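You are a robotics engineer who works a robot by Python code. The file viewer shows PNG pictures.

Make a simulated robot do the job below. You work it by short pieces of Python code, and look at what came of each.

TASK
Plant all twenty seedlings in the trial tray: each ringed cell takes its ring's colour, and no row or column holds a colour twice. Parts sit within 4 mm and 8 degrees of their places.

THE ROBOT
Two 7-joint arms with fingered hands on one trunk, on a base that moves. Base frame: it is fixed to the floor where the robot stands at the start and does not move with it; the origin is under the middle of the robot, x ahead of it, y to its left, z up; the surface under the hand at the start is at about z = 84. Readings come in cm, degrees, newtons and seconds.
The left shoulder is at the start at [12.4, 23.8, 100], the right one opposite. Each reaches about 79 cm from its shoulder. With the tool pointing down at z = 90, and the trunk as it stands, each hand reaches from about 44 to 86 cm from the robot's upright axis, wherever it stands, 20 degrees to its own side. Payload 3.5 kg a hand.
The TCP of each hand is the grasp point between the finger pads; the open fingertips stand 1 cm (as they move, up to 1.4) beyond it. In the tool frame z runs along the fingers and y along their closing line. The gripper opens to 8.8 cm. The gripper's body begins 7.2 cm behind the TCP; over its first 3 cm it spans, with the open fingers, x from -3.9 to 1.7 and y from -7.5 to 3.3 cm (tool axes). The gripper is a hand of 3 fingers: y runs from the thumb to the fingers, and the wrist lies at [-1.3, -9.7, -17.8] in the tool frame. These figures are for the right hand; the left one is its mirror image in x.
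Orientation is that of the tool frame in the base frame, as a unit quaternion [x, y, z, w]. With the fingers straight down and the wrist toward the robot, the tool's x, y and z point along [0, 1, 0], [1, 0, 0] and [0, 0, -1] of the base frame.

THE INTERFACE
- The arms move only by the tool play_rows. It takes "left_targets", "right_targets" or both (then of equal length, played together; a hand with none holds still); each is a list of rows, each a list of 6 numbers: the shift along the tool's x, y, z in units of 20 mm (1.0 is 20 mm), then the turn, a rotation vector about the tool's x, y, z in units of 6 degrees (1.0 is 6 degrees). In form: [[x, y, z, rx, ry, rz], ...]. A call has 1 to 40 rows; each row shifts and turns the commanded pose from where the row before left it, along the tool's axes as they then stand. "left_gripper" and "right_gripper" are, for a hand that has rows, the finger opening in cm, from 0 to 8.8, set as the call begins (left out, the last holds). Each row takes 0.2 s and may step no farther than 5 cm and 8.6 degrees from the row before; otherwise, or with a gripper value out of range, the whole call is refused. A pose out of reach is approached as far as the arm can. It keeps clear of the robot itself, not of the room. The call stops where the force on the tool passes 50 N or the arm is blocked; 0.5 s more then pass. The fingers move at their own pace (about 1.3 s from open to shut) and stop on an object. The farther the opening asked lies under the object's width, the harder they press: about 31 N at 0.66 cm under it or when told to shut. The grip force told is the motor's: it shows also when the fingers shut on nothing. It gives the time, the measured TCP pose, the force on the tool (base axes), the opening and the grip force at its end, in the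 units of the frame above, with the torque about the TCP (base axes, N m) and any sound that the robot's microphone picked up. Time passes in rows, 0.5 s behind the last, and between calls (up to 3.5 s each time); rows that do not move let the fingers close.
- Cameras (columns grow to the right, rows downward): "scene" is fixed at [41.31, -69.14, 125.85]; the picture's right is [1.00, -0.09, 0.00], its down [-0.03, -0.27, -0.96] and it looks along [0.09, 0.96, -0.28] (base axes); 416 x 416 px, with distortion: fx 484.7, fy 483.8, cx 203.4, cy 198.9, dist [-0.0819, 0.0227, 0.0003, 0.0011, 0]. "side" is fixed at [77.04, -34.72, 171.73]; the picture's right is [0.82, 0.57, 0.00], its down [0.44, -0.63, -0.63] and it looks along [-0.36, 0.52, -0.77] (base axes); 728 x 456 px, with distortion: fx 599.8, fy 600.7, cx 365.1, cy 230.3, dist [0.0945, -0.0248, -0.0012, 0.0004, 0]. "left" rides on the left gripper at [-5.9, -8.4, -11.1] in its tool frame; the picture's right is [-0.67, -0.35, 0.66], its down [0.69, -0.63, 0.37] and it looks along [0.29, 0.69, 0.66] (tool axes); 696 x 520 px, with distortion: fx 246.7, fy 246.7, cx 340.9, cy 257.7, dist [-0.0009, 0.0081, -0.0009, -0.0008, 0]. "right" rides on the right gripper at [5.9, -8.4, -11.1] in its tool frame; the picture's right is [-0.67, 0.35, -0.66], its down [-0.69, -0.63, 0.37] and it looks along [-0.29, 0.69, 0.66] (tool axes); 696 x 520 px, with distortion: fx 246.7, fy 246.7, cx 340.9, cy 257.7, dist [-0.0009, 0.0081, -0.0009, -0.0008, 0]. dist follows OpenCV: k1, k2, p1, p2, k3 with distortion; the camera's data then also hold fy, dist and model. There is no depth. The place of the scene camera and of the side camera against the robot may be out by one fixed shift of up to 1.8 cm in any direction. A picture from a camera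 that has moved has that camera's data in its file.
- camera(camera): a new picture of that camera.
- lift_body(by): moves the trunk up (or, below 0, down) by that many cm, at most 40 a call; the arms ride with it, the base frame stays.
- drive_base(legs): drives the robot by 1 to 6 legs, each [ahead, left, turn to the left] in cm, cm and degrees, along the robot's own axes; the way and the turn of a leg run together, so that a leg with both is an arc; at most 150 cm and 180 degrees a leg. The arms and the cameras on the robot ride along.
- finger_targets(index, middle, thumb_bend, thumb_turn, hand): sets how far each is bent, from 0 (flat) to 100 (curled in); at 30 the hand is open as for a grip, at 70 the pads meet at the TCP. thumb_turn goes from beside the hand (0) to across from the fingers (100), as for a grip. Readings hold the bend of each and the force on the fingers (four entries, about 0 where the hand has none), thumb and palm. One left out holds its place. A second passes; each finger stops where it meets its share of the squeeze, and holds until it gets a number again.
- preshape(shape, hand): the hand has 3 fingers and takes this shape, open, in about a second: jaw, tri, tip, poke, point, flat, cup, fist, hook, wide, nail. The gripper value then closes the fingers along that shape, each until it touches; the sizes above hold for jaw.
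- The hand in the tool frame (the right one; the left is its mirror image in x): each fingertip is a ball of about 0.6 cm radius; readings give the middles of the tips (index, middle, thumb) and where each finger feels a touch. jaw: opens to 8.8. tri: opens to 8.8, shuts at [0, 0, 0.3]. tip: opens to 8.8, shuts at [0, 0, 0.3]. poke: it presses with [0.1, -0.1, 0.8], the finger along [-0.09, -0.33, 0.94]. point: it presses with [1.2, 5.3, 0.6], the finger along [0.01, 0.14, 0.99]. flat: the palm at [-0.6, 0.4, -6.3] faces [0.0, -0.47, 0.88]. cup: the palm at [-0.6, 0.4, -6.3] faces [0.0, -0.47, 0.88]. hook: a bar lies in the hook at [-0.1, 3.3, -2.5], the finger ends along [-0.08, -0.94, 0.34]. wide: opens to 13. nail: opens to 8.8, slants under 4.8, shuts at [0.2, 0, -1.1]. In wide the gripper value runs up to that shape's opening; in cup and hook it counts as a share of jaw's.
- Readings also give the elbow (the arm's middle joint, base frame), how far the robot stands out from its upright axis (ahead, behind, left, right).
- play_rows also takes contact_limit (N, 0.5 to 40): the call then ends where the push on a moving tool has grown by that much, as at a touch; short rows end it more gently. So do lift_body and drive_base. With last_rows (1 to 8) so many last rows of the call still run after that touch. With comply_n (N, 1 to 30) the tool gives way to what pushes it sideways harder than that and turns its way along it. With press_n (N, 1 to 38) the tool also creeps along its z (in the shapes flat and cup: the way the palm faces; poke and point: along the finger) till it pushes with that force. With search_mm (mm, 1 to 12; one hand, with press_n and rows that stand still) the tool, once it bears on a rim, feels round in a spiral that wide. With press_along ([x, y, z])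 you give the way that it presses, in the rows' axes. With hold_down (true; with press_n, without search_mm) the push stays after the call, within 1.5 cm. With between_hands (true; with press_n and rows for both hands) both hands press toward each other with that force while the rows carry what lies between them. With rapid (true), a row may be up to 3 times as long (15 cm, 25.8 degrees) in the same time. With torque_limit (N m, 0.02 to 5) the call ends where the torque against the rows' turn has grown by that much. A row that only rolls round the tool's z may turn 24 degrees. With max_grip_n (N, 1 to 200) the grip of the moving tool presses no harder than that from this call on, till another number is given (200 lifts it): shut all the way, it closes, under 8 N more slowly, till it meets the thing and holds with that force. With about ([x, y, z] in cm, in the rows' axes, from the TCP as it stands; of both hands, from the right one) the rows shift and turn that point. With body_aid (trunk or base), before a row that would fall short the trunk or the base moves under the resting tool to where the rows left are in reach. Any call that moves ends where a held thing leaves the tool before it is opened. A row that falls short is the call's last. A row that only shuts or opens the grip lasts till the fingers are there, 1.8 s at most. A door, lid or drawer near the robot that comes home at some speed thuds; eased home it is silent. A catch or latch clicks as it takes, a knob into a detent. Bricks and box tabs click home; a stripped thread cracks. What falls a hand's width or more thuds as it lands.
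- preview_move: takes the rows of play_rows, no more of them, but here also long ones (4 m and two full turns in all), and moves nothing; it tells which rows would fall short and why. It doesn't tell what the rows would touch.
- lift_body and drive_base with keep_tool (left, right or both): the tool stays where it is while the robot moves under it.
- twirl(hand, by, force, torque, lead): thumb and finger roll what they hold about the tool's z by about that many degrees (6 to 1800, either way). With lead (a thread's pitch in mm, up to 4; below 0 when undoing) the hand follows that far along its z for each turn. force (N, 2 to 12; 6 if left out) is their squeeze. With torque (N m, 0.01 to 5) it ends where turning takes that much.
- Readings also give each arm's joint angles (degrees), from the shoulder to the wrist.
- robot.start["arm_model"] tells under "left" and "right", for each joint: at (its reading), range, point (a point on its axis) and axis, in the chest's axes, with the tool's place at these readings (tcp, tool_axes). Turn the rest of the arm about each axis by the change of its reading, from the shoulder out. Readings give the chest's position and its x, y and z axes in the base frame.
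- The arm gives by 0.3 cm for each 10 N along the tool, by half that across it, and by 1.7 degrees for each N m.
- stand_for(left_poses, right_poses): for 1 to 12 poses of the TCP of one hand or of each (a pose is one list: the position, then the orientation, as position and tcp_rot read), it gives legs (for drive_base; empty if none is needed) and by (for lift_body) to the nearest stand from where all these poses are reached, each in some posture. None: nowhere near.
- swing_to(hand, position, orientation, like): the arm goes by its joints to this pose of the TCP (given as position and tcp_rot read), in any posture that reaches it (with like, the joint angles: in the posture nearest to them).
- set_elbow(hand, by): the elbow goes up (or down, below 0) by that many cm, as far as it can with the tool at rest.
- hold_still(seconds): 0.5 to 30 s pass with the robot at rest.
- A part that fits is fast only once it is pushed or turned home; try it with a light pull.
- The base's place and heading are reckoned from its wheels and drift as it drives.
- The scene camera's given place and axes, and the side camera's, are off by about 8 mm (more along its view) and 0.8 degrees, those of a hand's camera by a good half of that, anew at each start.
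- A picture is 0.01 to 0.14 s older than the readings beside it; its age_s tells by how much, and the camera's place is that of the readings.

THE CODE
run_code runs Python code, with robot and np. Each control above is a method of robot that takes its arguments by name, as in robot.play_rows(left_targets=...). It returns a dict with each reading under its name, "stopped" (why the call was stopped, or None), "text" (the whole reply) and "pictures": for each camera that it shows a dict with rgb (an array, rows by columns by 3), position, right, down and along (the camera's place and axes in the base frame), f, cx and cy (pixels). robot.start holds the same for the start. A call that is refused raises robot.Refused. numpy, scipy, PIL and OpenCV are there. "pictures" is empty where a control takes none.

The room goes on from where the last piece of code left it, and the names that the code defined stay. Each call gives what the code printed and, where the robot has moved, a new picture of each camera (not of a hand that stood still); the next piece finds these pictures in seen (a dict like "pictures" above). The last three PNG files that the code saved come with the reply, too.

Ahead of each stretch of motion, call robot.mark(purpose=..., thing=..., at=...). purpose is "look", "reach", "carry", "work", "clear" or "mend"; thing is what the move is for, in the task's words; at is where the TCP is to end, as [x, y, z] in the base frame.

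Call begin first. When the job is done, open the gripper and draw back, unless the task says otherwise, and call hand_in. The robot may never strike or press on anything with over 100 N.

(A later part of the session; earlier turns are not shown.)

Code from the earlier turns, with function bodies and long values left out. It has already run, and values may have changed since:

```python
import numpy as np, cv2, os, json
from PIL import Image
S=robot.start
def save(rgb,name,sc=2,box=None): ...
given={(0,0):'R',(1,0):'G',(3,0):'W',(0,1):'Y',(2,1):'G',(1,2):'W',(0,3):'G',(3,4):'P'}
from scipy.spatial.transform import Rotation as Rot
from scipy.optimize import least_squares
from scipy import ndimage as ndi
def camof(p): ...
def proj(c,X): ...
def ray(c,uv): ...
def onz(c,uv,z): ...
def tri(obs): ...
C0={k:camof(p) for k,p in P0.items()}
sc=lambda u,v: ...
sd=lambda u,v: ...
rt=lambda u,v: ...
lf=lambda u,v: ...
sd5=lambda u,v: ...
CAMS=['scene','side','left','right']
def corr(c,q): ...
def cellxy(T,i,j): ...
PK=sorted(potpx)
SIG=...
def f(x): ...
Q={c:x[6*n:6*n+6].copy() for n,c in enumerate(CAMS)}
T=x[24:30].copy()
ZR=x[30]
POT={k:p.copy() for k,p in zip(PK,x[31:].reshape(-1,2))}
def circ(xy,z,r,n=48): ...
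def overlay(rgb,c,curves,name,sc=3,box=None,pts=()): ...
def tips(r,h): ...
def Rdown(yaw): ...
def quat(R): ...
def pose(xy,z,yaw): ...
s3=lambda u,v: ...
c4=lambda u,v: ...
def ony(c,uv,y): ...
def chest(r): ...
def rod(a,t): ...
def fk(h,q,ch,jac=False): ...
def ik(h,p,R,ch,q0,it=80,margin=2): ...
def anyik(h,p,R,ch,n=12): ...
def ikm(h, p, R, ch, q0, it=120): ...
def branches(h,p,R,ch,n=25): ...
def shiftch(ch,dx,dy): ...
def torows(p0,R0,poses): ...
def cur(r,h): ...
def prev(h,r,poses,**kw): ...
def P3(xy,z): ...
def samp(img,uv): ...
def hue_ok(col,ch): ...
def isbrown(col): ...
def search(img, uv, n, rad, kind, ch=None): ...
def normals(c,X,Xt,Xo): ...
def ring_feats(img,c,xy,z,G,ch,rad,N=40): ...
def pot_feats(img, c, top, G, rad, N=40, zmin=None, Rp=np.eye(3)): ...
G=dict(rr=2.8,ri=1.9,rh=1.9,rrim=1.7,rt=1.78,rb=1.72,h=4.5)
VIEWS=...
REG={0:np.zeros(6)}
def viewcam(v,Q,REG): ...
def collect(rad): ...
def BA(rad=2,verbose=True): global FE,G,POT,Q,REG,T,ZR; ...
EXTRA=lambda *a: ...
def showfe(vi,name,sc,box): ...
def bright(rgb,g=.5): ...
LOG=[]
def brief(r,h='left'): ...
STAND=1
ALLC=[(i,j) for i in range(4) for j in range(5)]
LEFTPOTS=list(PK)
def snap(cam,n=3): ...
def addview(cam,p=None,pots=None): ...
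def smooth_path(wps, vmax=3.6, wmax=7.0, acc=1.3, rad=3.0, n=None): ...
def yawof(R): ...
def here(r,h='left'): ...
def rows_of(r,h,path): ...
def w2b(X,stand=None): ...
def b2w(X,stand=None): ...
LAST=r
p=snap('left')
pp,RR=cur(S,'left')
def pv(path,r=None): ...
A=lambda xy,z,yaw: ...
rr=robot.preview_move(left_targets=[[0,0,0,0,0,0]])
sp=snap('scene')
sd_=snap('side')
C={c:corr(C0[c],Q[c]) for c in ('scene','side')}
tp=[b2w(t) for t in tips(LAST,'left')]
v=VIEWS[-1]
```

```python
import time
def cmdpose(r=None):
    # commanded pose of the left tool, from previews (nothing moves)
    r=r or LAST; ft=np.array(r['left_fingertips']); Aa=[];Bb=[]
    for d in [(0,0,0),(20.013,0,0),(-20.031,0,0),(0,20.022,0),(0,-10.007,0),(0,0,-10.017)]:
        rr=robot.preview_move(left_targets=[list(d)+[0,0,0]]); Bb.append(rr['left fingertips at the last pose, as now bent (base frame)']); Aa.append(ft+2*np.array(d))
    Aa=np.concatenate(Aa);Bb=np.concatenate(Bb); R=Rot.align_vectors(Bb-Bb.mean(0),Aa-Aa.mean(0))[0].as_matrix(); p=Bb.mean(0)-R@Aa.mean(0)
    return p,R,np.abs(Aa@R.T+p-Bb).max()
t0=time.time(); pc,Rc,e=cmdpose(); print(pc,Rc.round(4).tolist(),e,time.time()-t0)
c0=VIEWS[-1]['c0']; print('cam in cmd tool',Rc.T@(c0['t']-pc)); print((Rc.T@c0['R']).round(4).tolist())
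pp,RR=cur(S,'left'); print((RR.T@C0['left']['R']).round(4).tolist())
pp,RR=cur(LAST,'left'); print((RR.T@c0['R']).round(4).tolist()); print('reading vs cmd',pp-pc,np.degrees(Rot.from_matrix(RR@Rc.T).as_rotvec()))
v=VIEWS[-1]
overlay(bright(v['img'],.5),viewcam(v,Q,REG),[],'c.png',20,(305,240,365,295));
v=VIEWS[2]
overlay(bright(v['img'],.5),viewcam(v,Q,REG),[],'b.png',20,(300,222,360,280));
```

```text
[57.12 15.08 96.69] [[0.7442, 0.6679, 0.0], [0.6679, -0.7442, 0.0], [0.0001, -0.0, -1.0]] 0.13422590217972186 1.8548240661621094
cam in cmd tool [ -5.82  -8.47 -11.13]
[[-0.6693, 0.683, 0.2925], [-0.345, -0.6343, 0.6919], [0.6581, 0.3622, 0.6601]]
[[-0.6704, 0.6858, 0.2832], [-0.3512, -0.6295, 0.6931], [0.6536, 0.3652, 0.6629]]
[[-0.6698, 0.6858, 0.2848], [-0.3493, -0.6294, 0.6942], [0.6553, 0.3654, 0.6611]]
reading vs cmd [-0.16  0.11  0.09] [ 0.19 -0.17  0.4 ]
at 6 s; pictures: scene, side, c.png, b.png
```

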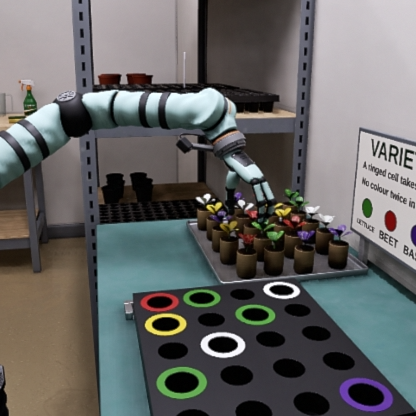

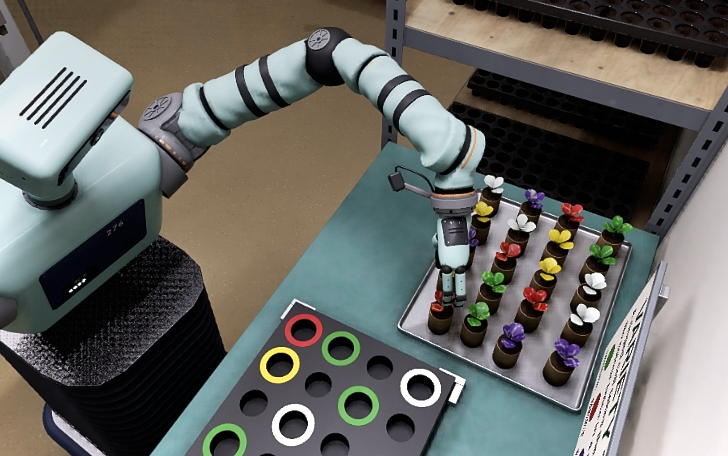

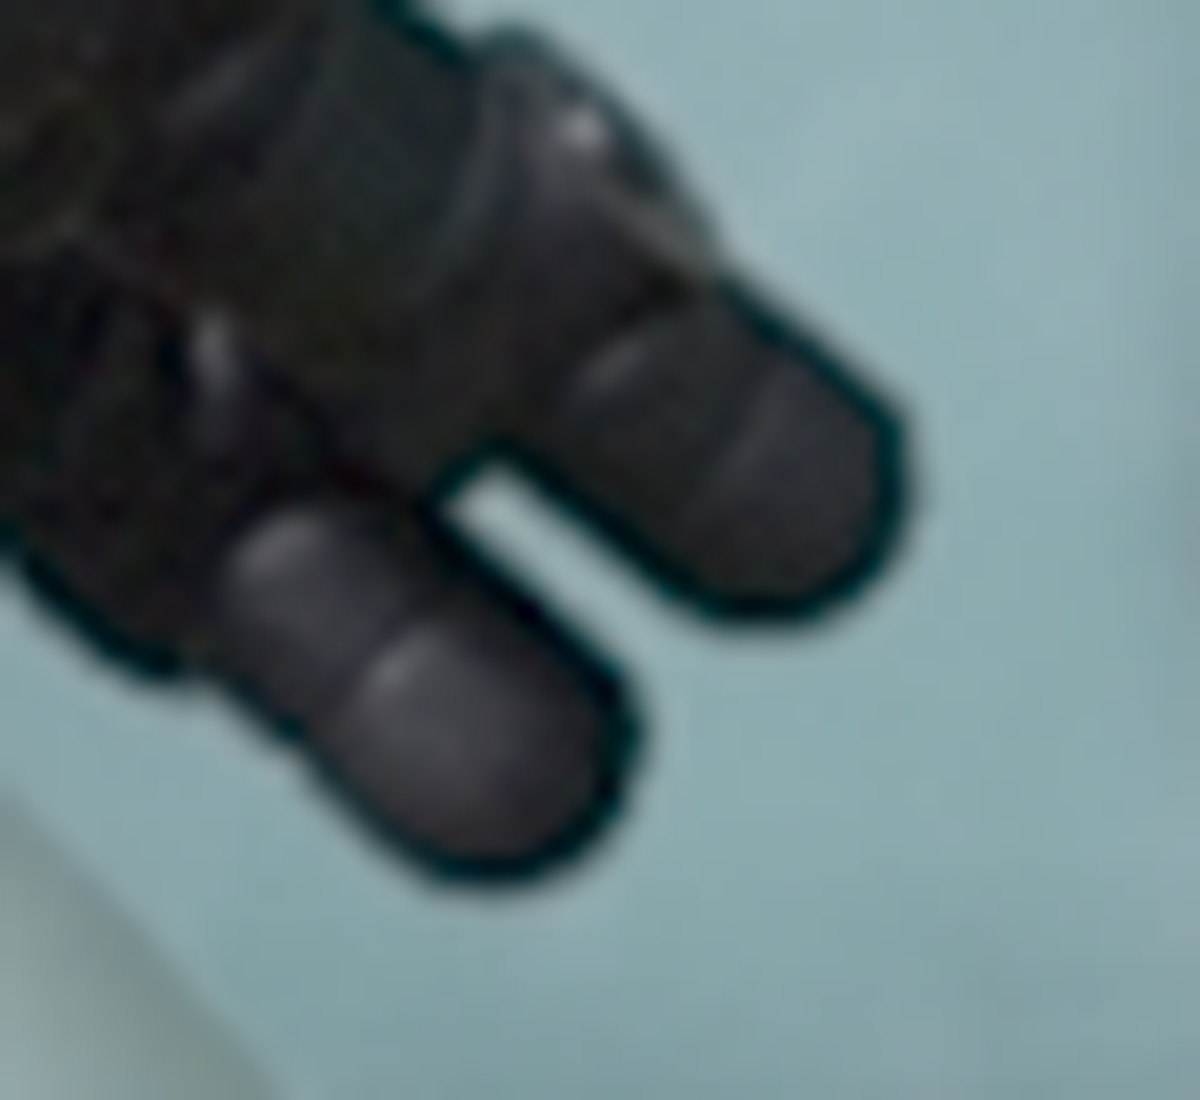

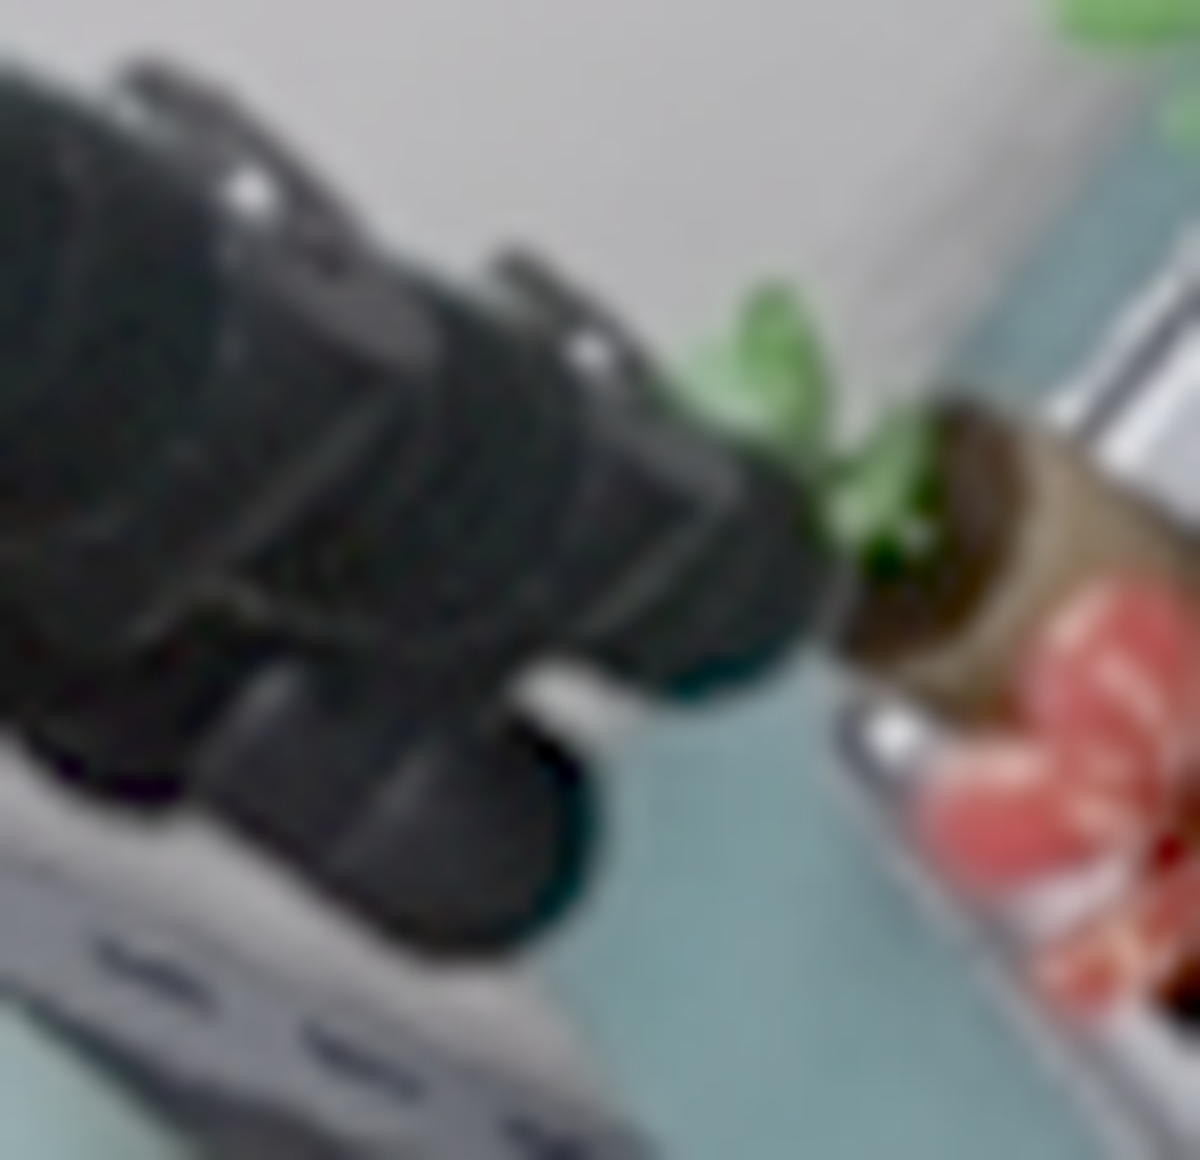

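```python
O=np.array([55,10,88.])
def viewcam(v,Q,REG):
    if 'cw' in v: return corr(v['cw'],v.get('dq',np.zeros(6)))
    c=corr(v['c0'],Q[v['cam']])
    if v['cam'] in ('left','right') and v['stand']:
        g=REG[v['stand']]; Rg=Rot.from_rotvec(np.radians(g[3:])).as_matrix()
        c['t']=Rg@(c['t']-O)+O+g[:3]; c['R']=Rg@c['R']
    return c
for v in VIEWS: v['cw']=viewcam(v,Q,REG)
KINDS=['ring_out','ring_in','hole','rim','sil']; KS=np.array([.25,.25,.4,.4,.5])
BIAS={c:np.array([.2,-.1,.03]) for c in CAMS}
def feats(v,c,rad):
    f_=[]
    for k in v['cells']:
        for kind,e,uv,n in ring_feats(v['img'],c,cellxy(T,*k),T[5],G,given.get(k),rad): f_.append((0,'c',k,kind,e,None,uv,n))
    for k in v['pots']:
        for kind,e,s,uv,n in pot_feats(v['img'],c,np.r_[POT[k],ZR],G,rad): f_.append((0,'p',k,kind,e,s,uv,n))
    if not f_: return None
    cat=lambda fn:np.concatenate([fn(f) for f in f_])
    return dict(v=v,e=cat(lambda f:f[4]),uv=cat(lambda f:f[6]),n=cat(lambda f:f[7]),s=cat(lambda f:f[5] if f[5] is not None else np.zeros(len(f[4]))),
            kind=cat(lambda f:np.full(len(f[4]),KINDS.index(f[3]))),i=cat(lambda f:np.full(len(f[4]),f[2][0])),j=cat(lambda f:np.full(len(f[4]),f[2][1])))
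def model_pts(d,T_,Z_,G_,PP):
    a=np.radians(T_[2]); ex=np.array([np.cos(a),np.sin(a)]); ey=np.array([np.sin(a),-np.cos(a)]); k=d['kind']; isc=k<3
    xy=np.where(isc[:,None],T_[:2]+np.outer(d['i']*T_[3],ex)+np.outer(d['j']*T_[4],ey),PP[d['i']*5+d['j']])
    z=np.where(isc,T_[5]+np.where(k<2,G_.get('rz',0),0),Z_-d['s']*G_['h'])
    r_=np.where(k==4,G_['rt']+(G_['rb']-G_['rt'])*d['s'],np.array([G_['rr'],G_['ri'],G_['rh'],G_['rrim'],0])[k])
    return np.c_[xy,z]+d['e']*r_[:,None]
def edge_res(d,c,X,b): return (((proj(c,X)-d['uv'])*d['n']).sum(1)+np.array([b[0],-b[0],b[1],0,b[2]])[d['kind']])/KS[d['kind']]
rob=lambda r:np.sign(r)*np.sqrt(np.log1p(r*r))*.6
G['rz']=0.; GK=list(G)
def SBA(rad=1.5,views=None):
    global T,ZR,G,POT
    D=[d for d in (feats(v,v['cw'],rad) for v in (views or VIEWS)) if d]; PP0=np.array([POT[k] for k in PK]); ng=len(GK)
    def un(x): return x[0],dict(zip(GK,x[1:1+ng])),x[1+ng:41+ng].reshape(-1,2),x[41+ng:53+ng].reshape(4,3),x[53+ng:].reshape(-1,6)
    T[3]=T[4]=6.8
    def res(x,split=False):
        Z_,G_,PP,B,V=un(x); out=[edge_res(d,corr(d['v']['cw'],V[n]),model_pts(d,T,Z_,G_,PP),B[CAMS.index(d['v']['cam'])]) for n,d in enumerate(D)]
        if split: return out
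        return np.r_[rob(np.concatenate(out)),B.ravel()/.15,(PP-PP0).ravel()/.5,V.ravel()/2,G_['rz']/.05]
    x0=np.r_[ZR,[G[k] for k in GK],PP0.ravel(),np.concatenate([BIAS[c] for c in CAMS]),np.zeros(6*len(D))]
    s=least_squares(res,x0,max_nfev=20,x_scale='jac'); ZR,G,PP,B,V=un(s.x); POT={k:p.copy() for k,p in zip(PK,PP)}
    for n,d in enumerate(D): d['v']['cw']=corr(d['v']['cw'],V[n])
    for n,c in enumerate(CAMS): BIAS[c]=B[n].copy()
    print('ZR-top %.2f'%(ZR-T[5]),{k:round(float(v),2) for k,v in G.items()},[(d['v']['cam'],len(r),round(float(np.median(np.abs(r))),2)) for d,r in zip(D,res(s.x,True))])
def pnp(v,rads=(5,3,1.5),verbose=False):
    PP=np.array([POT[k] for k in PK])
    for rad in rads:
        d=feats(v,v['cw'],rad); X=model_pts(d,T,ZR,G,PP)
        fn=lambda q:np.r_[rob(edge_res(d,corr(v['cw'],q),X,BIAS[v['cam']])/max(1,rad/1.5)),q/[.5,.5,.5,1,1,1]]
        s=least_squares(fn,np.zeros(6),x_scale='jac'); v['cw']=corr(v['cw'],s.x)
    r=edge_res(d,v['cw'],X,BIAS[v['cam']]); v['fit']=(len(r),round(float(np.median(np.abs(r))),2)); v['d']=d
    return v['fit']
SBA(2); SBA(1.5)
# nominal camera-in-tool, from readings
def camtool(r,c0):
    p,R=cur(r,'left'); return R.T@(c0['t']-p),R.T@c0['R']
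VIEWS[2]['r']=S; VIEWS[6]['r']=LAST
VIEWS[4]['r']={'left_position':[36.43,26.64,115.26],'left_tcp_rot':[0.706,0.708,-0.001,0.0]}
VIEWS[6]['cmd']=(pc,Rc)
TIPOBS=[(np.array([-0.38,3.44,0.41]),(343.0,264.0)),(np.array([0.87,3.36,0.29]),(329.25,276.75)),(np.array([-0.49,4.91,0.23]),(334.75,250.0)),(np.array([1.01,5.02,0.31]),(322.75,263.0))]
def handeye(verbose=True):
    global CT,REG,CN
    L=[v for v in VIEWS if v['cam']=='left' and 'r' in v and not v.get('skip')]
    ct=[camtool(v['r'],v['c0']) for v in L]
    CN=dict(C0['left']); CN['t']=np.mean([c[0] for c in ct],0); CN['R']=Rot.from_matrix([c[1] for c in ct]).mean().as_matrix()
    st=sorted({v['stand'] for v in L})
    def res(x,split=False):
        c=corr(CN,x[:6]); out=[]
        for v in L:
            g=x[6+6*st.index(v['stand']):][:6]; Rg=Rot.from_rotvec(np.radians(g[3:])).as_matrix()
            p1,R1=cur(v['r'],'left'); R2=v['c0']['R']@CN['R'].T; p2=v['c0']['t']-R2@CN['t']
            p=(p1+p2)/2; R=Rot.from_matrix([R1,R2]).mean().as_matrix()
            Rw=v['cw']['R']@c['R'].T; pw=v['cw']['t']-Rw@c['t']
            out.append(np.r_[pw-(Rg@(p-O)+O+g[:3]),np.degrees(Rot.from_matrix(Rw@(Rg@R).T).as_rotvec())])
        tp=np.concatenate([proj(c,X)-uv for X,uv in TIPOBS])
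        if split: return out,tp
        Gs=x[6:].reshape(-1,6)
        return np.r_[(np.array(out)/[.08,.08,.08,.15,.15,.15]).ravel(),tp/1.5,x[:6]/SIG['left'],(Gs/[2,2,2,.15,.15,2]).ravel(),(np.diff(Gs,axis=0)/[.5,.5,.05,.05,.05,.5]).ravel()]
    s=least_squares(res,np.zeros(6+6*len(st))); CT=corr(CN,s.x[:6])
    for n,k in enumerate(st): REG[k]=s.x[6+6*n:][:6].copy()
    if verbose:
        o,tp=res(s.x,True); print('Q',s.x[:6],'REG',{k:REG[k] for k in st}); print(np.array(o)[-verbose*8:]); print('tips',tp)
def toolw(v):
    R=v['cw']['R']@CT['R'].T; return v['cw']['t']-R@CT['t'],R
handeye()
print(toolw(VIEWS[6])); print(b2w(pc)); print(POT[(0,0)],ZR,T)
```

```text
ZR-top 2.08 {'rr': 2.97, 'ri': 2.06, 'rh': 2.01, 'rrim': 1.85, 'rt': 1.91, 'rb': 1.84, 'h': 4.67, 'rz': 0.05} [('scene', 1492, 0.72), ('side', 1097, 0.74), ('left', 814, 1.02), ('right', 1383, 0.46), ('left', 1191, 0.41), ('right', 1405, 0.38), ('left', 1075, 0.79)]
ZR-top 2.08 {'rr': 2.97, 'ri': 2.06, 'rh': 2.01, 'rrim': 1.85, 'rt': 1.91, 'rb': 1.84, 'h': 4.66, 'rz': 0.05} [('scene', 1479, 0.27), ('side', 1099, 0.31), ('left', 812, 0.3), ('right', 1376, 0.27), ('left', 1189, 0.27), ('right', 1405, 0.27), ('left', 1074, 0.28)]
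Q [-0.25 -0.11  0.03 -0.13 -0.15  0.27] REG {0: array([ 0.09, -0.18,  0.12,  0.03, -0.  ,  0.24]), 1: array([ 0.16, -0.18,  0.13,  0.04,  0.  ,  0.31])}
[[-0.   -0.   -0.01  0.02 -0.   -0.01]
 [-0.02  0.   -0.    0.05  0.02  0.03]
 [ 0.02 -0.    0.01  0.02  0.02 -0.03]]
tips [-0.54  0.31  0.8  -0.36  0.03 -0.43 -0.73 -0.15]
(array([57.17, 14.99, 96.9 ]), array([[ 0.74,  0.68,  0.  ],
       [ 0.68, -0.74,  0.  ],
       [ 0.01, -0.  , -1.  ]]))
[57.25 14.91 96.82]
[57.74 14.87] 89.4860890370356 [41.2   0.26  7.01  6.8   6.8  87.41]
at 6 s; pictures: none, as the robot has not moved
```

```python
CMD=(pc,Rc)   # commanded pose, base frame
def rows_from(cmd,poses): return torows(cmd[0],cmd[1],poses)
def wpose(q):  # world (x,y,z,yaw) -> base pose
    g=REG[STAND]; Rg=Rot.from_rotvec(np.radians(g[3:])).as_matrix(); return w2b(q[:3]),Rg.T@Rdown(q[3])
def cmdw():
    g=REG[STAND]; Rg=Rot.from_rotvec(np.radians(g[3:])).as_matrix(); return np.r_[b2w(CMD[0]),yawof(Rg@CMD[1])]
def play(poses,check=True,**kw):
    global CMD,LAST
    rows=rows_from(CMD,poses)
    if check:
        rr=robot.preview_move(left_targets=rows)
        if not rr['text'].startswith('every row'): raise RuntimeError(rr['text'])
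        ft=np.array(LAST['left_fingertips'])@poses[-1][1].T+poses[-1][0]
        dev=(np.array(rr['left fingertips at the last pose, as now bent (base frame)'])-ft).mean(0)
        if np.abs(dev).max()>.1: print('  cmd drift',dev)
    r=robot.play_rows(left_targets=rows,**kw); LAST=r; brief(r)
    if r['stopped']: print(r['text'].split('left_position')[0]); CMD=cmdpose()[:2]
    else: CMD=(np.array(poses[-1][0]),poses[-1][1])
    for k in r:
        if 'sound' in k or 'heard' in k: print(k,r[k])
    return r
def go(wps,rad=3,vmax=3.6,acc=1.3,**kw):
    path=smooth_path([cmdw()]+[np.array(w,float) for w in wps],rad=rad,vmax=vmax,wmax=7*vmax/3.6,acc=acc)
    return play([wpose(q) for q in path],**kw)
GOFF=np.array([0.18,0.03,0]); GZ=.62
def graspw(k,yaw): return np.r_[np.r_[POT[k],ZR-GZ]-Rdown(yaw)@GOFF,yaw]
g=graspw((0,0),-48); print(cmdw(),g)
robot.mark(purpose='reach',thing='red seedling',at=w2b(g[:3]).round(1).tolist())
r=go([g+[0,0,5.5,0],g],rad=1.5,vmax=2,acc=.8,contact_limit=5)
print(r['text'].split('right_position')[0])
```

```text
[ 57.25  14.91  96.82 -47.78] [ 57.59  14.77  88.87 -48.  ]
t 9.9 stop=None | left p [57.51 15.22 88.75] yaw -48.3 tilt 0.2 F [0.5, 0.2, 0.6] w 5.74 gf 0.0 el [ 25.  32. 111.] q [-56. 143.  70.  77. 149. -53. -20.]
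clock: 9.9
left_position: [57.51, 15.22, 88.75]
left_tcp_rot: [0.935, 0.356, 0.0, -0.002]
left_force: [0.5, 0.2, 0.6]
left_wrist_torque: [0.02, 0.02, -0.01]
left_gripper_width: 5.74
left_grasp_force: 0.0
left_shape: jaw
left_bend: [44.0, 44.0, 44.0, 99.0]
left_finger forces: [0.1, 0.0, 0.1, 0.0, 0.0, 0.1]
left_fingertips: [[-0.38, 3.44, 0.41], [0.87, 3.36, 0.29], [0.01, -3.39, 0.29]]
left_joint angles: [-55.8, 143.3, 70.0, 76.9, 149.4, -53.2, -19.6]
left_elbow: [24.57, 32.48, 111.22]
at 10 s; pictures: scene, left, side
```

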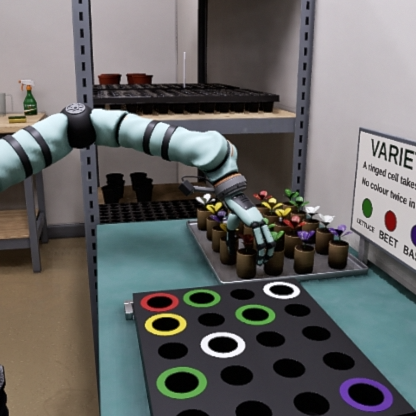

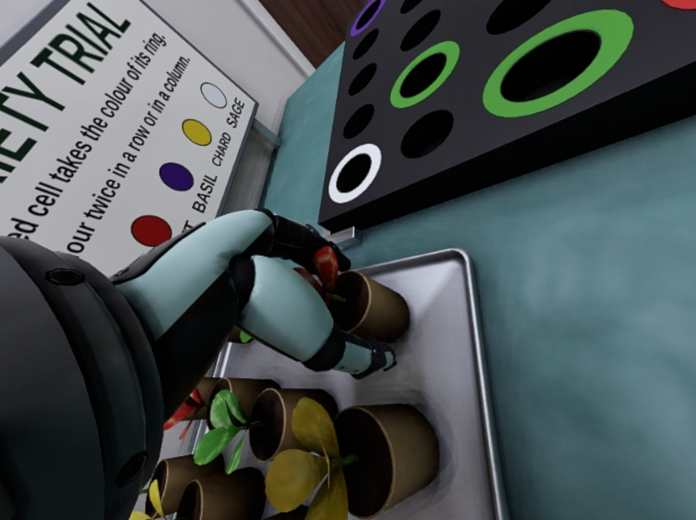

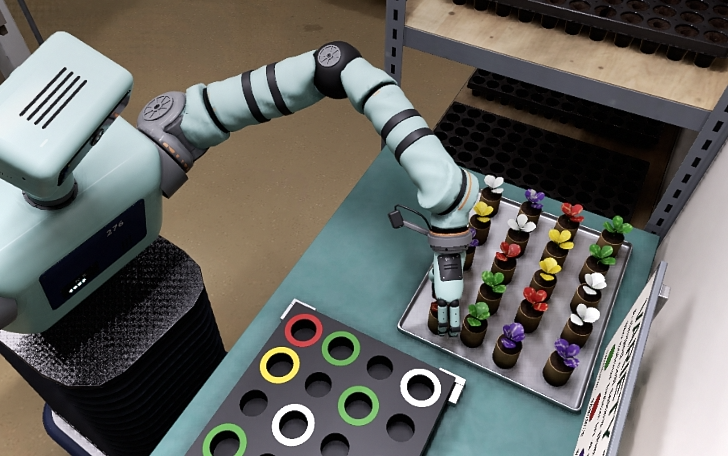

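```python
def look(pots=None,cells=None,n=3,keep=True):
    p=snap('left',n); c0=camof(p)
    v=dict(cam='left',c0=c0,img=p['img'],stand=STAND,pots=list(LEFTPOTS if pots is None else pots),cells=list(cells or [c for c in ALLC]),r={k:LAST[k] for k in('left_position','left_tcp_rot')},cmd=CMD)
    g=REG[STAND]; Rg=Rot.from_rotvec(np.radians(g[3:])).as_matrix()
    Rt=c0['R']@CN['R'].T; pt=c0['t']-Rt@CN['t']; Rw=Rg@Rt; pw=b2w(pt)
    c=dict(c0); c['R']=Rw@CT['R']; c['t']=pw+Rw@CT['t']; v['cw']=c; v['pred']=(pw,Rw)
    pnp(v)
    if keep: VIEWS.append(v)
    pv_,Rv=toolw(v); cw=cmdw()
    print('  look fit',v['fit'],'tool',pv_,'vs reading',pv_-pw,np.degrees(Rot.from_matrix(Rv@Rw.T).as_rotvec()),'vs cmd',pv_-cw[:3],np.degrees(Rot.from_matrix(Rv@Rdown(cw[3]).T).as_rotvec()))
    return v
v=look(); pw,Rw=toolw(v); print('pot top in tool',Rw.T@(np.r_[POT[(0,0)],ZR]-pw))
overlay(bright(v['img'],.6),v['cw'],[circ(POT[(0,0)],ZR,1.85),circ(POT[(0,0)],ZR-4.66,1.84)],'a.png',6,(260,200,460,420));
sp=snap('scene'); save(bright(sp['img'],.7),'b.png',9,(195,190,305,295))
```

```text
look fit (685, 0.31) tool [57.45 14.89 88.86] vs reading [0.04 0.05 0.  ] [-0.01 -0.   -0.14] vs cmd [-0.14  0.13 -0.  ] [ 0.21 -0.13  0.11]
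pot top in tool [ 0.2   0.22 -0.62]
at 10 s; pictures: a.png, b.png
```

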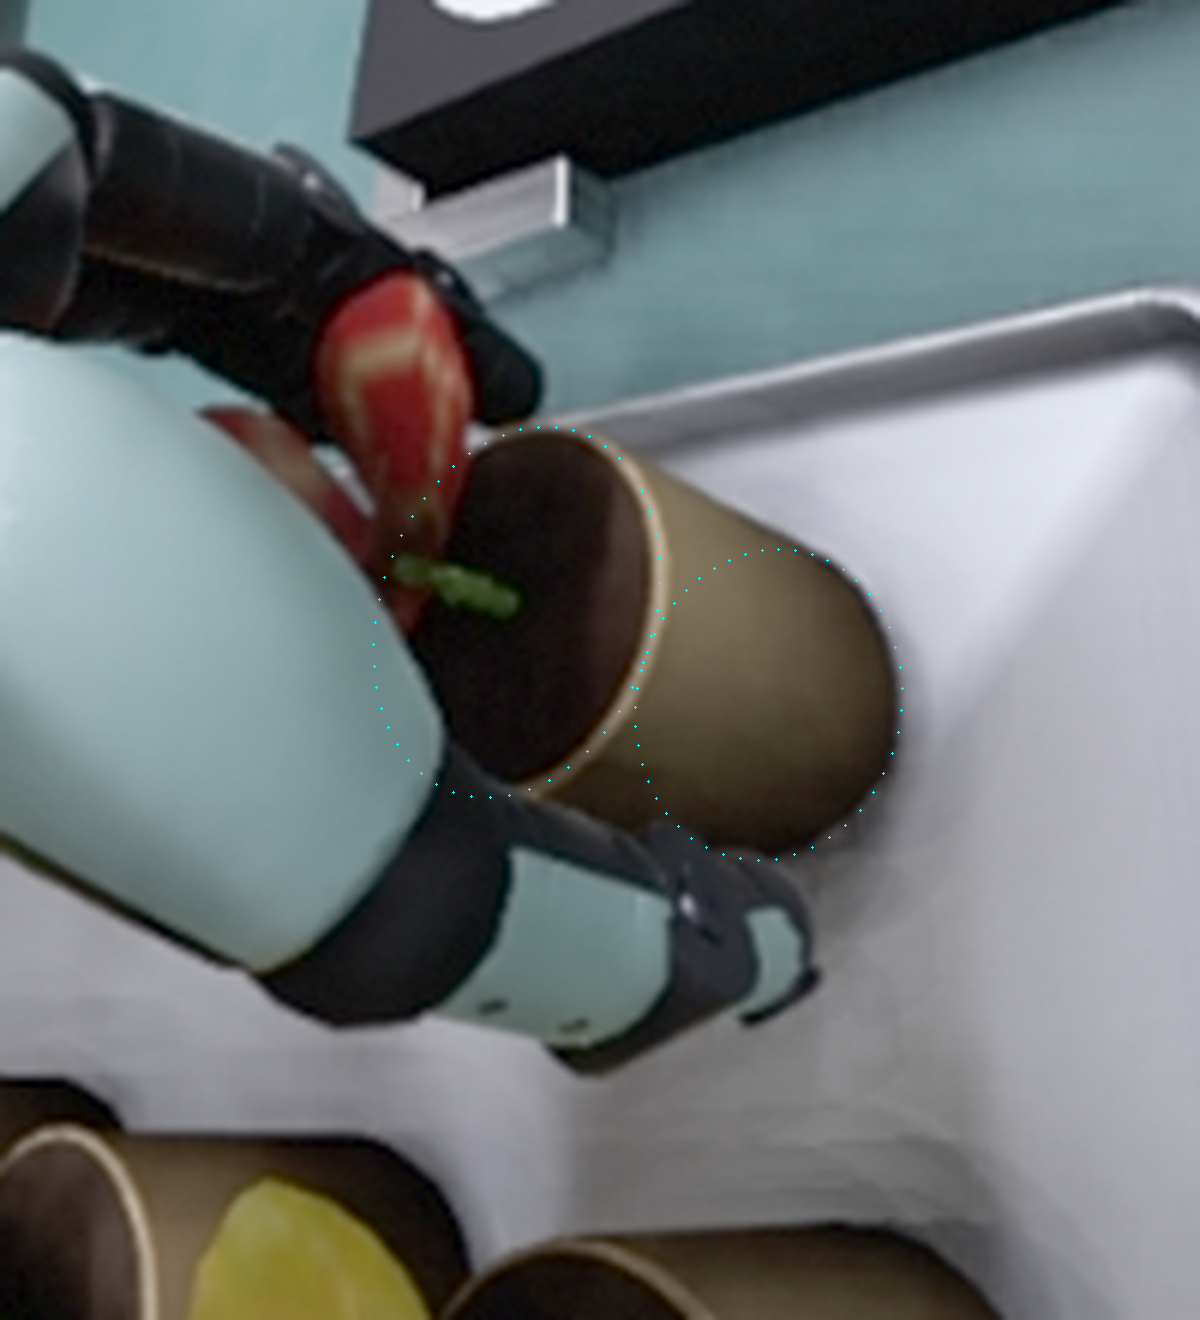

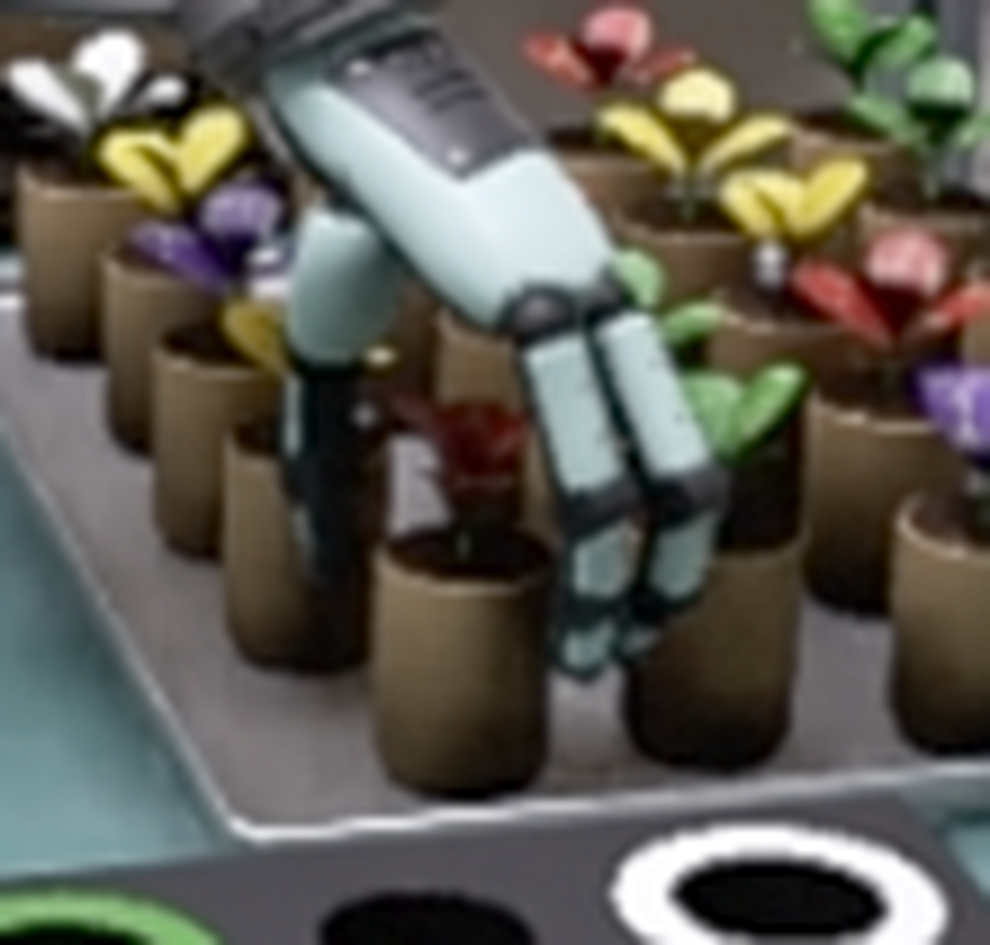

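```python
r=play([CMD],check=False,left_gripper=0,max_grip_n=8)
print(r['text'].split('right_position')[0])
def held(v,init=None,rads=(4,2.5,1.5),verbose=True,zprior=.08):
    # pose of the held pot (rim centre, axis) in the tool frame, from the hand picture
    x=np.array(init if init is not None else [0.2,0.05,-GZ,0,0],float); z0=x[2]
    F0=np.diag([1,-1,-1.])
    def PR(x): return x[:3],Rot.from_rotvec(np.radians([x[3],x[4],0])).as_matrix()@F0
    for rad in rads:
        top,Rp=PR(x); fs=held_feats(v['img'],CT,top,Rp,rad)
        def res(x,raw=False):
            top,Rp=PR(x); out=[]
            for kind,e,s,uv,n in fs:
                rr=G['rrim'] if kind=='rim' else G['rt']+(G['rb']-G['rt'])*s
                X=top+(e*np.reshape(rr,(-1,1))-np.outer(s*G['h'],[0,0,1]))@Rp.T
                out.append((((proj(CT,X)-uv)*n).sum(1)+(BIAS['left'][2] if kind=='sil' else 0))/.4)
            o=np.concatenate(out)
            if raw: return o
            return np.r_[rob(o/max(1,rad/1.5)),(x[2]-z0)/zprior,x[3:]/3,x[:2]/1.]
        s=least_squares(res,x,x_scale=[.1,.1,.1,1,1]); x=s.x
    top,Rp=PR(x); bot=top-Rp[:,2]*4.75; sd=np.sqrt(np.diag(np.linalg.inv(s.jac.T@s.jac)))
    if verbose: print('  held top',top,'tilt',x[3:],'bottom',bot,'n',[(f[0],len(f[1])) for f in fs],'med %.2f'%np.median(np.abs(res(x,True))),'sd',sd)
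    v['held']=dict(x=x,top=top,Rp=Rp,bot=bot,fs=fs); return v['held']
def held_feats(img,c,top,Rp,rad):
    out=[]; v_=Rp.T@(c['t']-top); a0=np.arctan2(v_[1],v_[0])
    def E(a): return np.stack([np.cos(a),np.sin(a),0*a],1),np.stack([-np.sin(a),np.cos(a),0*a],1)
    e,t=E(a0+np.linspace(-2.3,2.3,70))
    uv,n=normals(c,top+G['rrim']*e@Rp.T,t@Rp.T,e@Rp.T); off,ok=search(img,uv,n,rad,'rim')
    if ok.sum()>=3: out.append(('rim',e[ok],np.zeros(ok.sum()),(uv+off[:,None]*n)[ok],n[ok]))
    da=np.arccos(min(1,G['rt']/np.hypot(v_[0],v_[1]))); ss=np.linspace(.08,.85,16)
    e1,_=E(np.r_[np.full(16,a0+da),np.full(16,a0-da)]); e2,t2=E(a0+np.linspace(-da*.9,da*.9,36))
    e=np.r_[e1,e2]; s=np.r_[ss,ss,np.ones(36)]; t=np.r_[np.tile([0,0,1.],(32,1)),t2]
    X=top+(e*(G['rt']+(G['rb']-G['rt'])*s)[:,None]-np.outer(s*G['h'],[0,0,1]))@Rp.T
    uv,n=normals(c,X,t@Rp.T,e@Rp.T)
    ts=np.arange(-rad-2.5,rad+2.51,.25); col=samp(img,uv[:,None,:]+ts[None,:,None]*n[:,None,:]); idx=np.arange(len(uv))
    g=ndi.gaussian_filter1d(col,2.5,axis=1,order=1)*4; resp=np.linalg.norm(g,axis=2)
    k=np.where((np.abs(ts)<=rad)[None],resp,-1).argmax(1); a,b,c_=resp[idx,k-1],resp[idx,k],resp[idx,k+1]
    off=ts[k]+.25*np.clip(.5*(a-c_)/(a-2*b+c_-1e-9),-1,1); ci=col[idx,k-8]; co=col[idx,k+8]
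    brown=(ci[:,0]>=ci[:,1]*1.02)&(ci[:,0]<ci[:,1]*1.6)&(ci[:,1]>ci[:,2]*1.15)&(ci[:,0]>12)&(ci[:,0]<150)
    obrown=(co[:,0]>=co[:,1]*1.02)&(co[:,0]<co[:,1]*1.6)&(co[:,1]>co[:,2]*1.2)&(co[:,0]>12)&(co[:,0]<150)
    ok=(b>=a)&(b>=c_)&(np.abs(ts[k])<rad)&(b>5)&brown&~obrown
    if ok.sum()>=3: out.append(('sil',e[ok],s[ok],(uv+off[:,None]*n)[ok],n[ok]))
    return out
def showheld(v,name,cell=None,box=(290,230,470,400),sc=7):
    h=v['held']; cu=[h['top']+circ((0,0),0,G['rrim'])@h['Rp'].T,h['top']+circ((0,0),-G['h'],G['rb'])@h['Rp'].T]
    im=overlay(bright(v['img'],.55),CT,cu,None,sc,box)
    for f in h['fs']:
        for u in (f[3]-box[:2]+.5)*sc-.5: cv2.circle(im,(int(round(u[0])),int(round(u[1]))),2,(255,0,255),-1)
    if cell is not None:
        for u in (proj(v['cw'],circ(cellxy(T,*cell),T[5],G['rh']))-box[:2]+.5)*sc-.5: cv2.circle(im,(int(round(u[0])),int(round(u[1]))),1,(255,255,0),-1)
    Image.fromarray(im).save(name)
h0=held(VIEWS[-1])
LEFTPOTS.remove((0,0))
v=look(keep=False); h=held(v); showheld(v,'a.png')
```

```text
t 11.7 stop=None | left p [57.5  15.22 88.76] yaw -48.3 tilt 0.2 F [0.4, 0.0, 0.7] w 2.99 gf 8.0 el [ 25.  32. 111.] q [-56. 143.  70.  77. 149. -53. -20.]
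clock: 11.7
left_position: [57.5, 15.22, 88.76]
left_tcp_rot: [0.935, 0.356, 0.0, -0.002]
left_force: [0.4, 0.0, 0.7]
left_mean force: [-0.09, -0.12, 0.03]
left_wrist_torque: [-0.02, 0.02, 0.01]
left_gripper_width: 2.99
left_grasp_force: 8.0
left_shape: jaw
left_bend: [57.0, 58.0, 54.0, 100.0]
left_finger forces: [5.3, 2.7, 0.0, 0.1, 8.1, 0.0]
left_fingertips: [[-0.52, 1.97, 0.25], [0.85, 2.09, 0.38], [-0.01, -2.5, 0.26]]
left_touch: [[-0.45, 1.65, 0.22], [0.82, 1.58, 0.28], [-0.02, -2.07, 0.28]]
left_joint angles: [-55.8, 143.3, 70.0, 76.9, 149.4, -53.2, -19.6]
left_elbow: [24.57, 32.48, 111.22]

  held top [ 0.2   0.22 -0.62] tilt [-0.79 -0.21] bottom [0.18 0.29 4.13] n [('rim', 38), ('sil', 31)] med 0.25 sd [0.02 0.04 0.06 0.39 0.24]
  look fit (650, 0.27) tool [57.44 14.9  88.88] vs reading [0.04 0.05 0.01] [-0.01 -0.01 -0.14] vs cmd [-0.15  0.13  0.01] [ 0.23 -0.14  0.11]
  held top [ 0.2  -0.03 -0.59] tilt [-0.59 -0.47] bottom [0.16 0.02 4.16] n [('rim', 38), ('sil', 29)] med 0.31 sd [0.02 0.05 0.07 0.42 0.22]
at 12 s; pictures: scene, left, side, a.png
```

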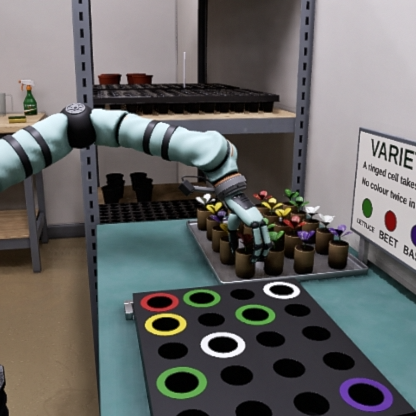

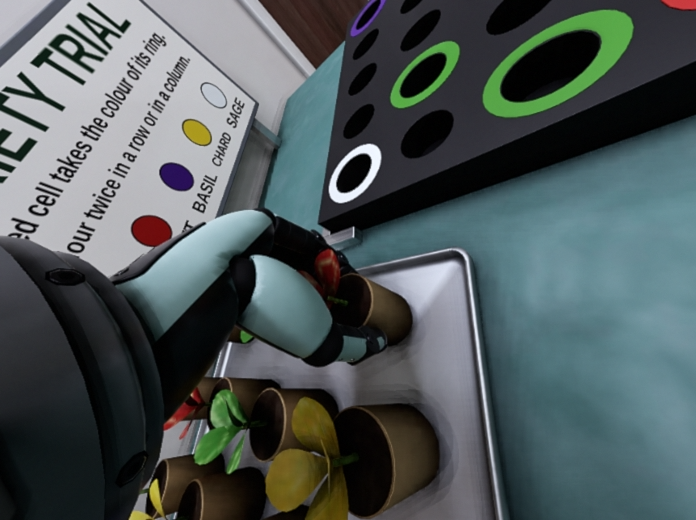

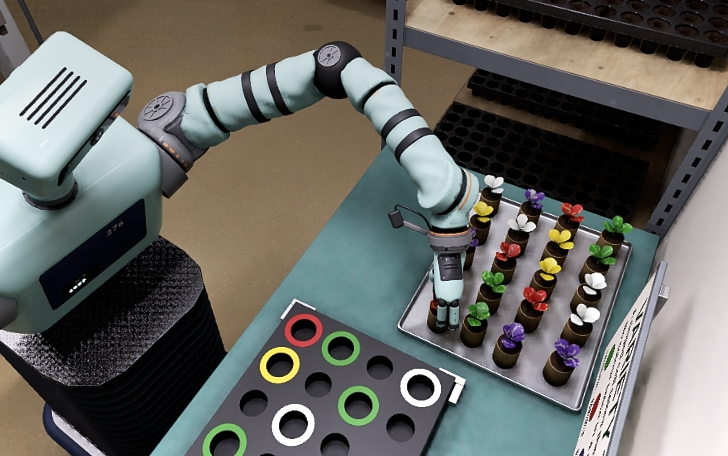

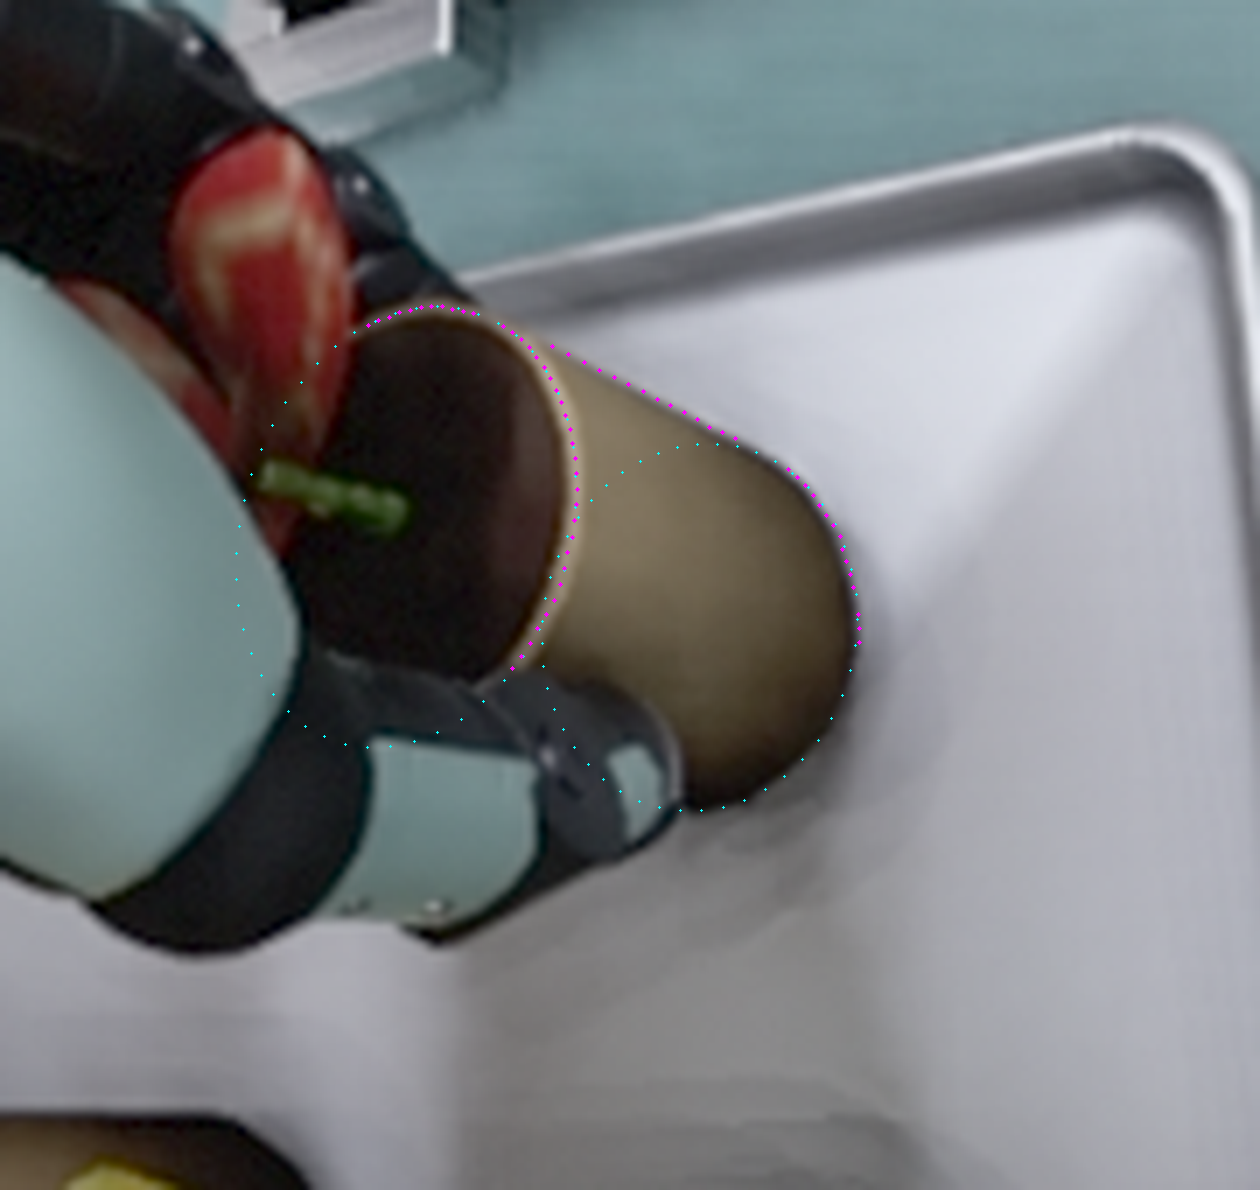

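```python
HOV=.8
def placew(cell,yaw,bot,zb): return np.r_[np.r_[cellxy(T,*cell),zb]-Rdown(yaw)@bot,yaw]
hv=placew((0,0),-48,h['bot'],T[5]+HOV); c=cmdw()
robot.mark(purpose='carry',thing='red seedling',at=w2b(hv[:3]-[0,0,3.5]).round(1).tolist())
r=go([np.r_[c[:2],95.5,c[3]],np.r_[hv[:2],95.5,hv[3]],hv],rad=[3.5,2.5])
print(r['left_fingertips'],r.get('left_touch'))
v=look(); h=held(v,h['x']); showheld(v,'a.png',(0,0))
def offs(v,cell):
    pw,Rw=toolw(v); h=v['held']; b=pw+Rw@h['bot']; t=pw+Rw@h['top']; cxy=cellxy(T,*cell)
    print('  bottom-cell',b[:2]-cxy,'top-cell',t[:2]-cxy,'bottom over tray %.2f rim over tray %.2f'%(b[2]-T[5],t[2]-T[5])); return b,t
offs(v,(0,0));
```

```text
t 14.4 stop=None | left p [40.77  0.3  92.5 ] yaw -48.3 tilt 0.3 F [-0.3, 0.6, 0.2] w 2.96 gf 8.1 el [ 20.  32. 118.] q [-26. 141.  60. 122. 118. -42.  34.]
[[-0.52, 1.97, 0.25], [0.93, 1.92, 0.38], [-0.1, -2.54, 0.25]] [[-0.47, 1.55, 0.34], [0.72, 1.51, 0.32], [0.09, -2.03, 0.31]]
  look fit (783, 0.27) tool [40.96  0.12 92.59] vs reading [ 0.1   0.04 -0.  ] [ 0.08 -0.16  0.08] vs cmd [-0.11 -0.05  0.22] [ 0.28 -0.15  0.13]
  held top [ 0.16 -0.05 -0.61] tilt [-0.7 -1.4] bottom [0.05 0.01 4.14] n [('rim', 34), ('sil', 46)] med 0.29 sd [0.02 0.05 0.06 0.33 0.23]
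  bottom-cell [-0.19 -0.09] top-cell [-0.16  0.01] bottom over tray 1.04 rim over tray 5.78
at 14 s; pictures: scene, left, side, a.png
```

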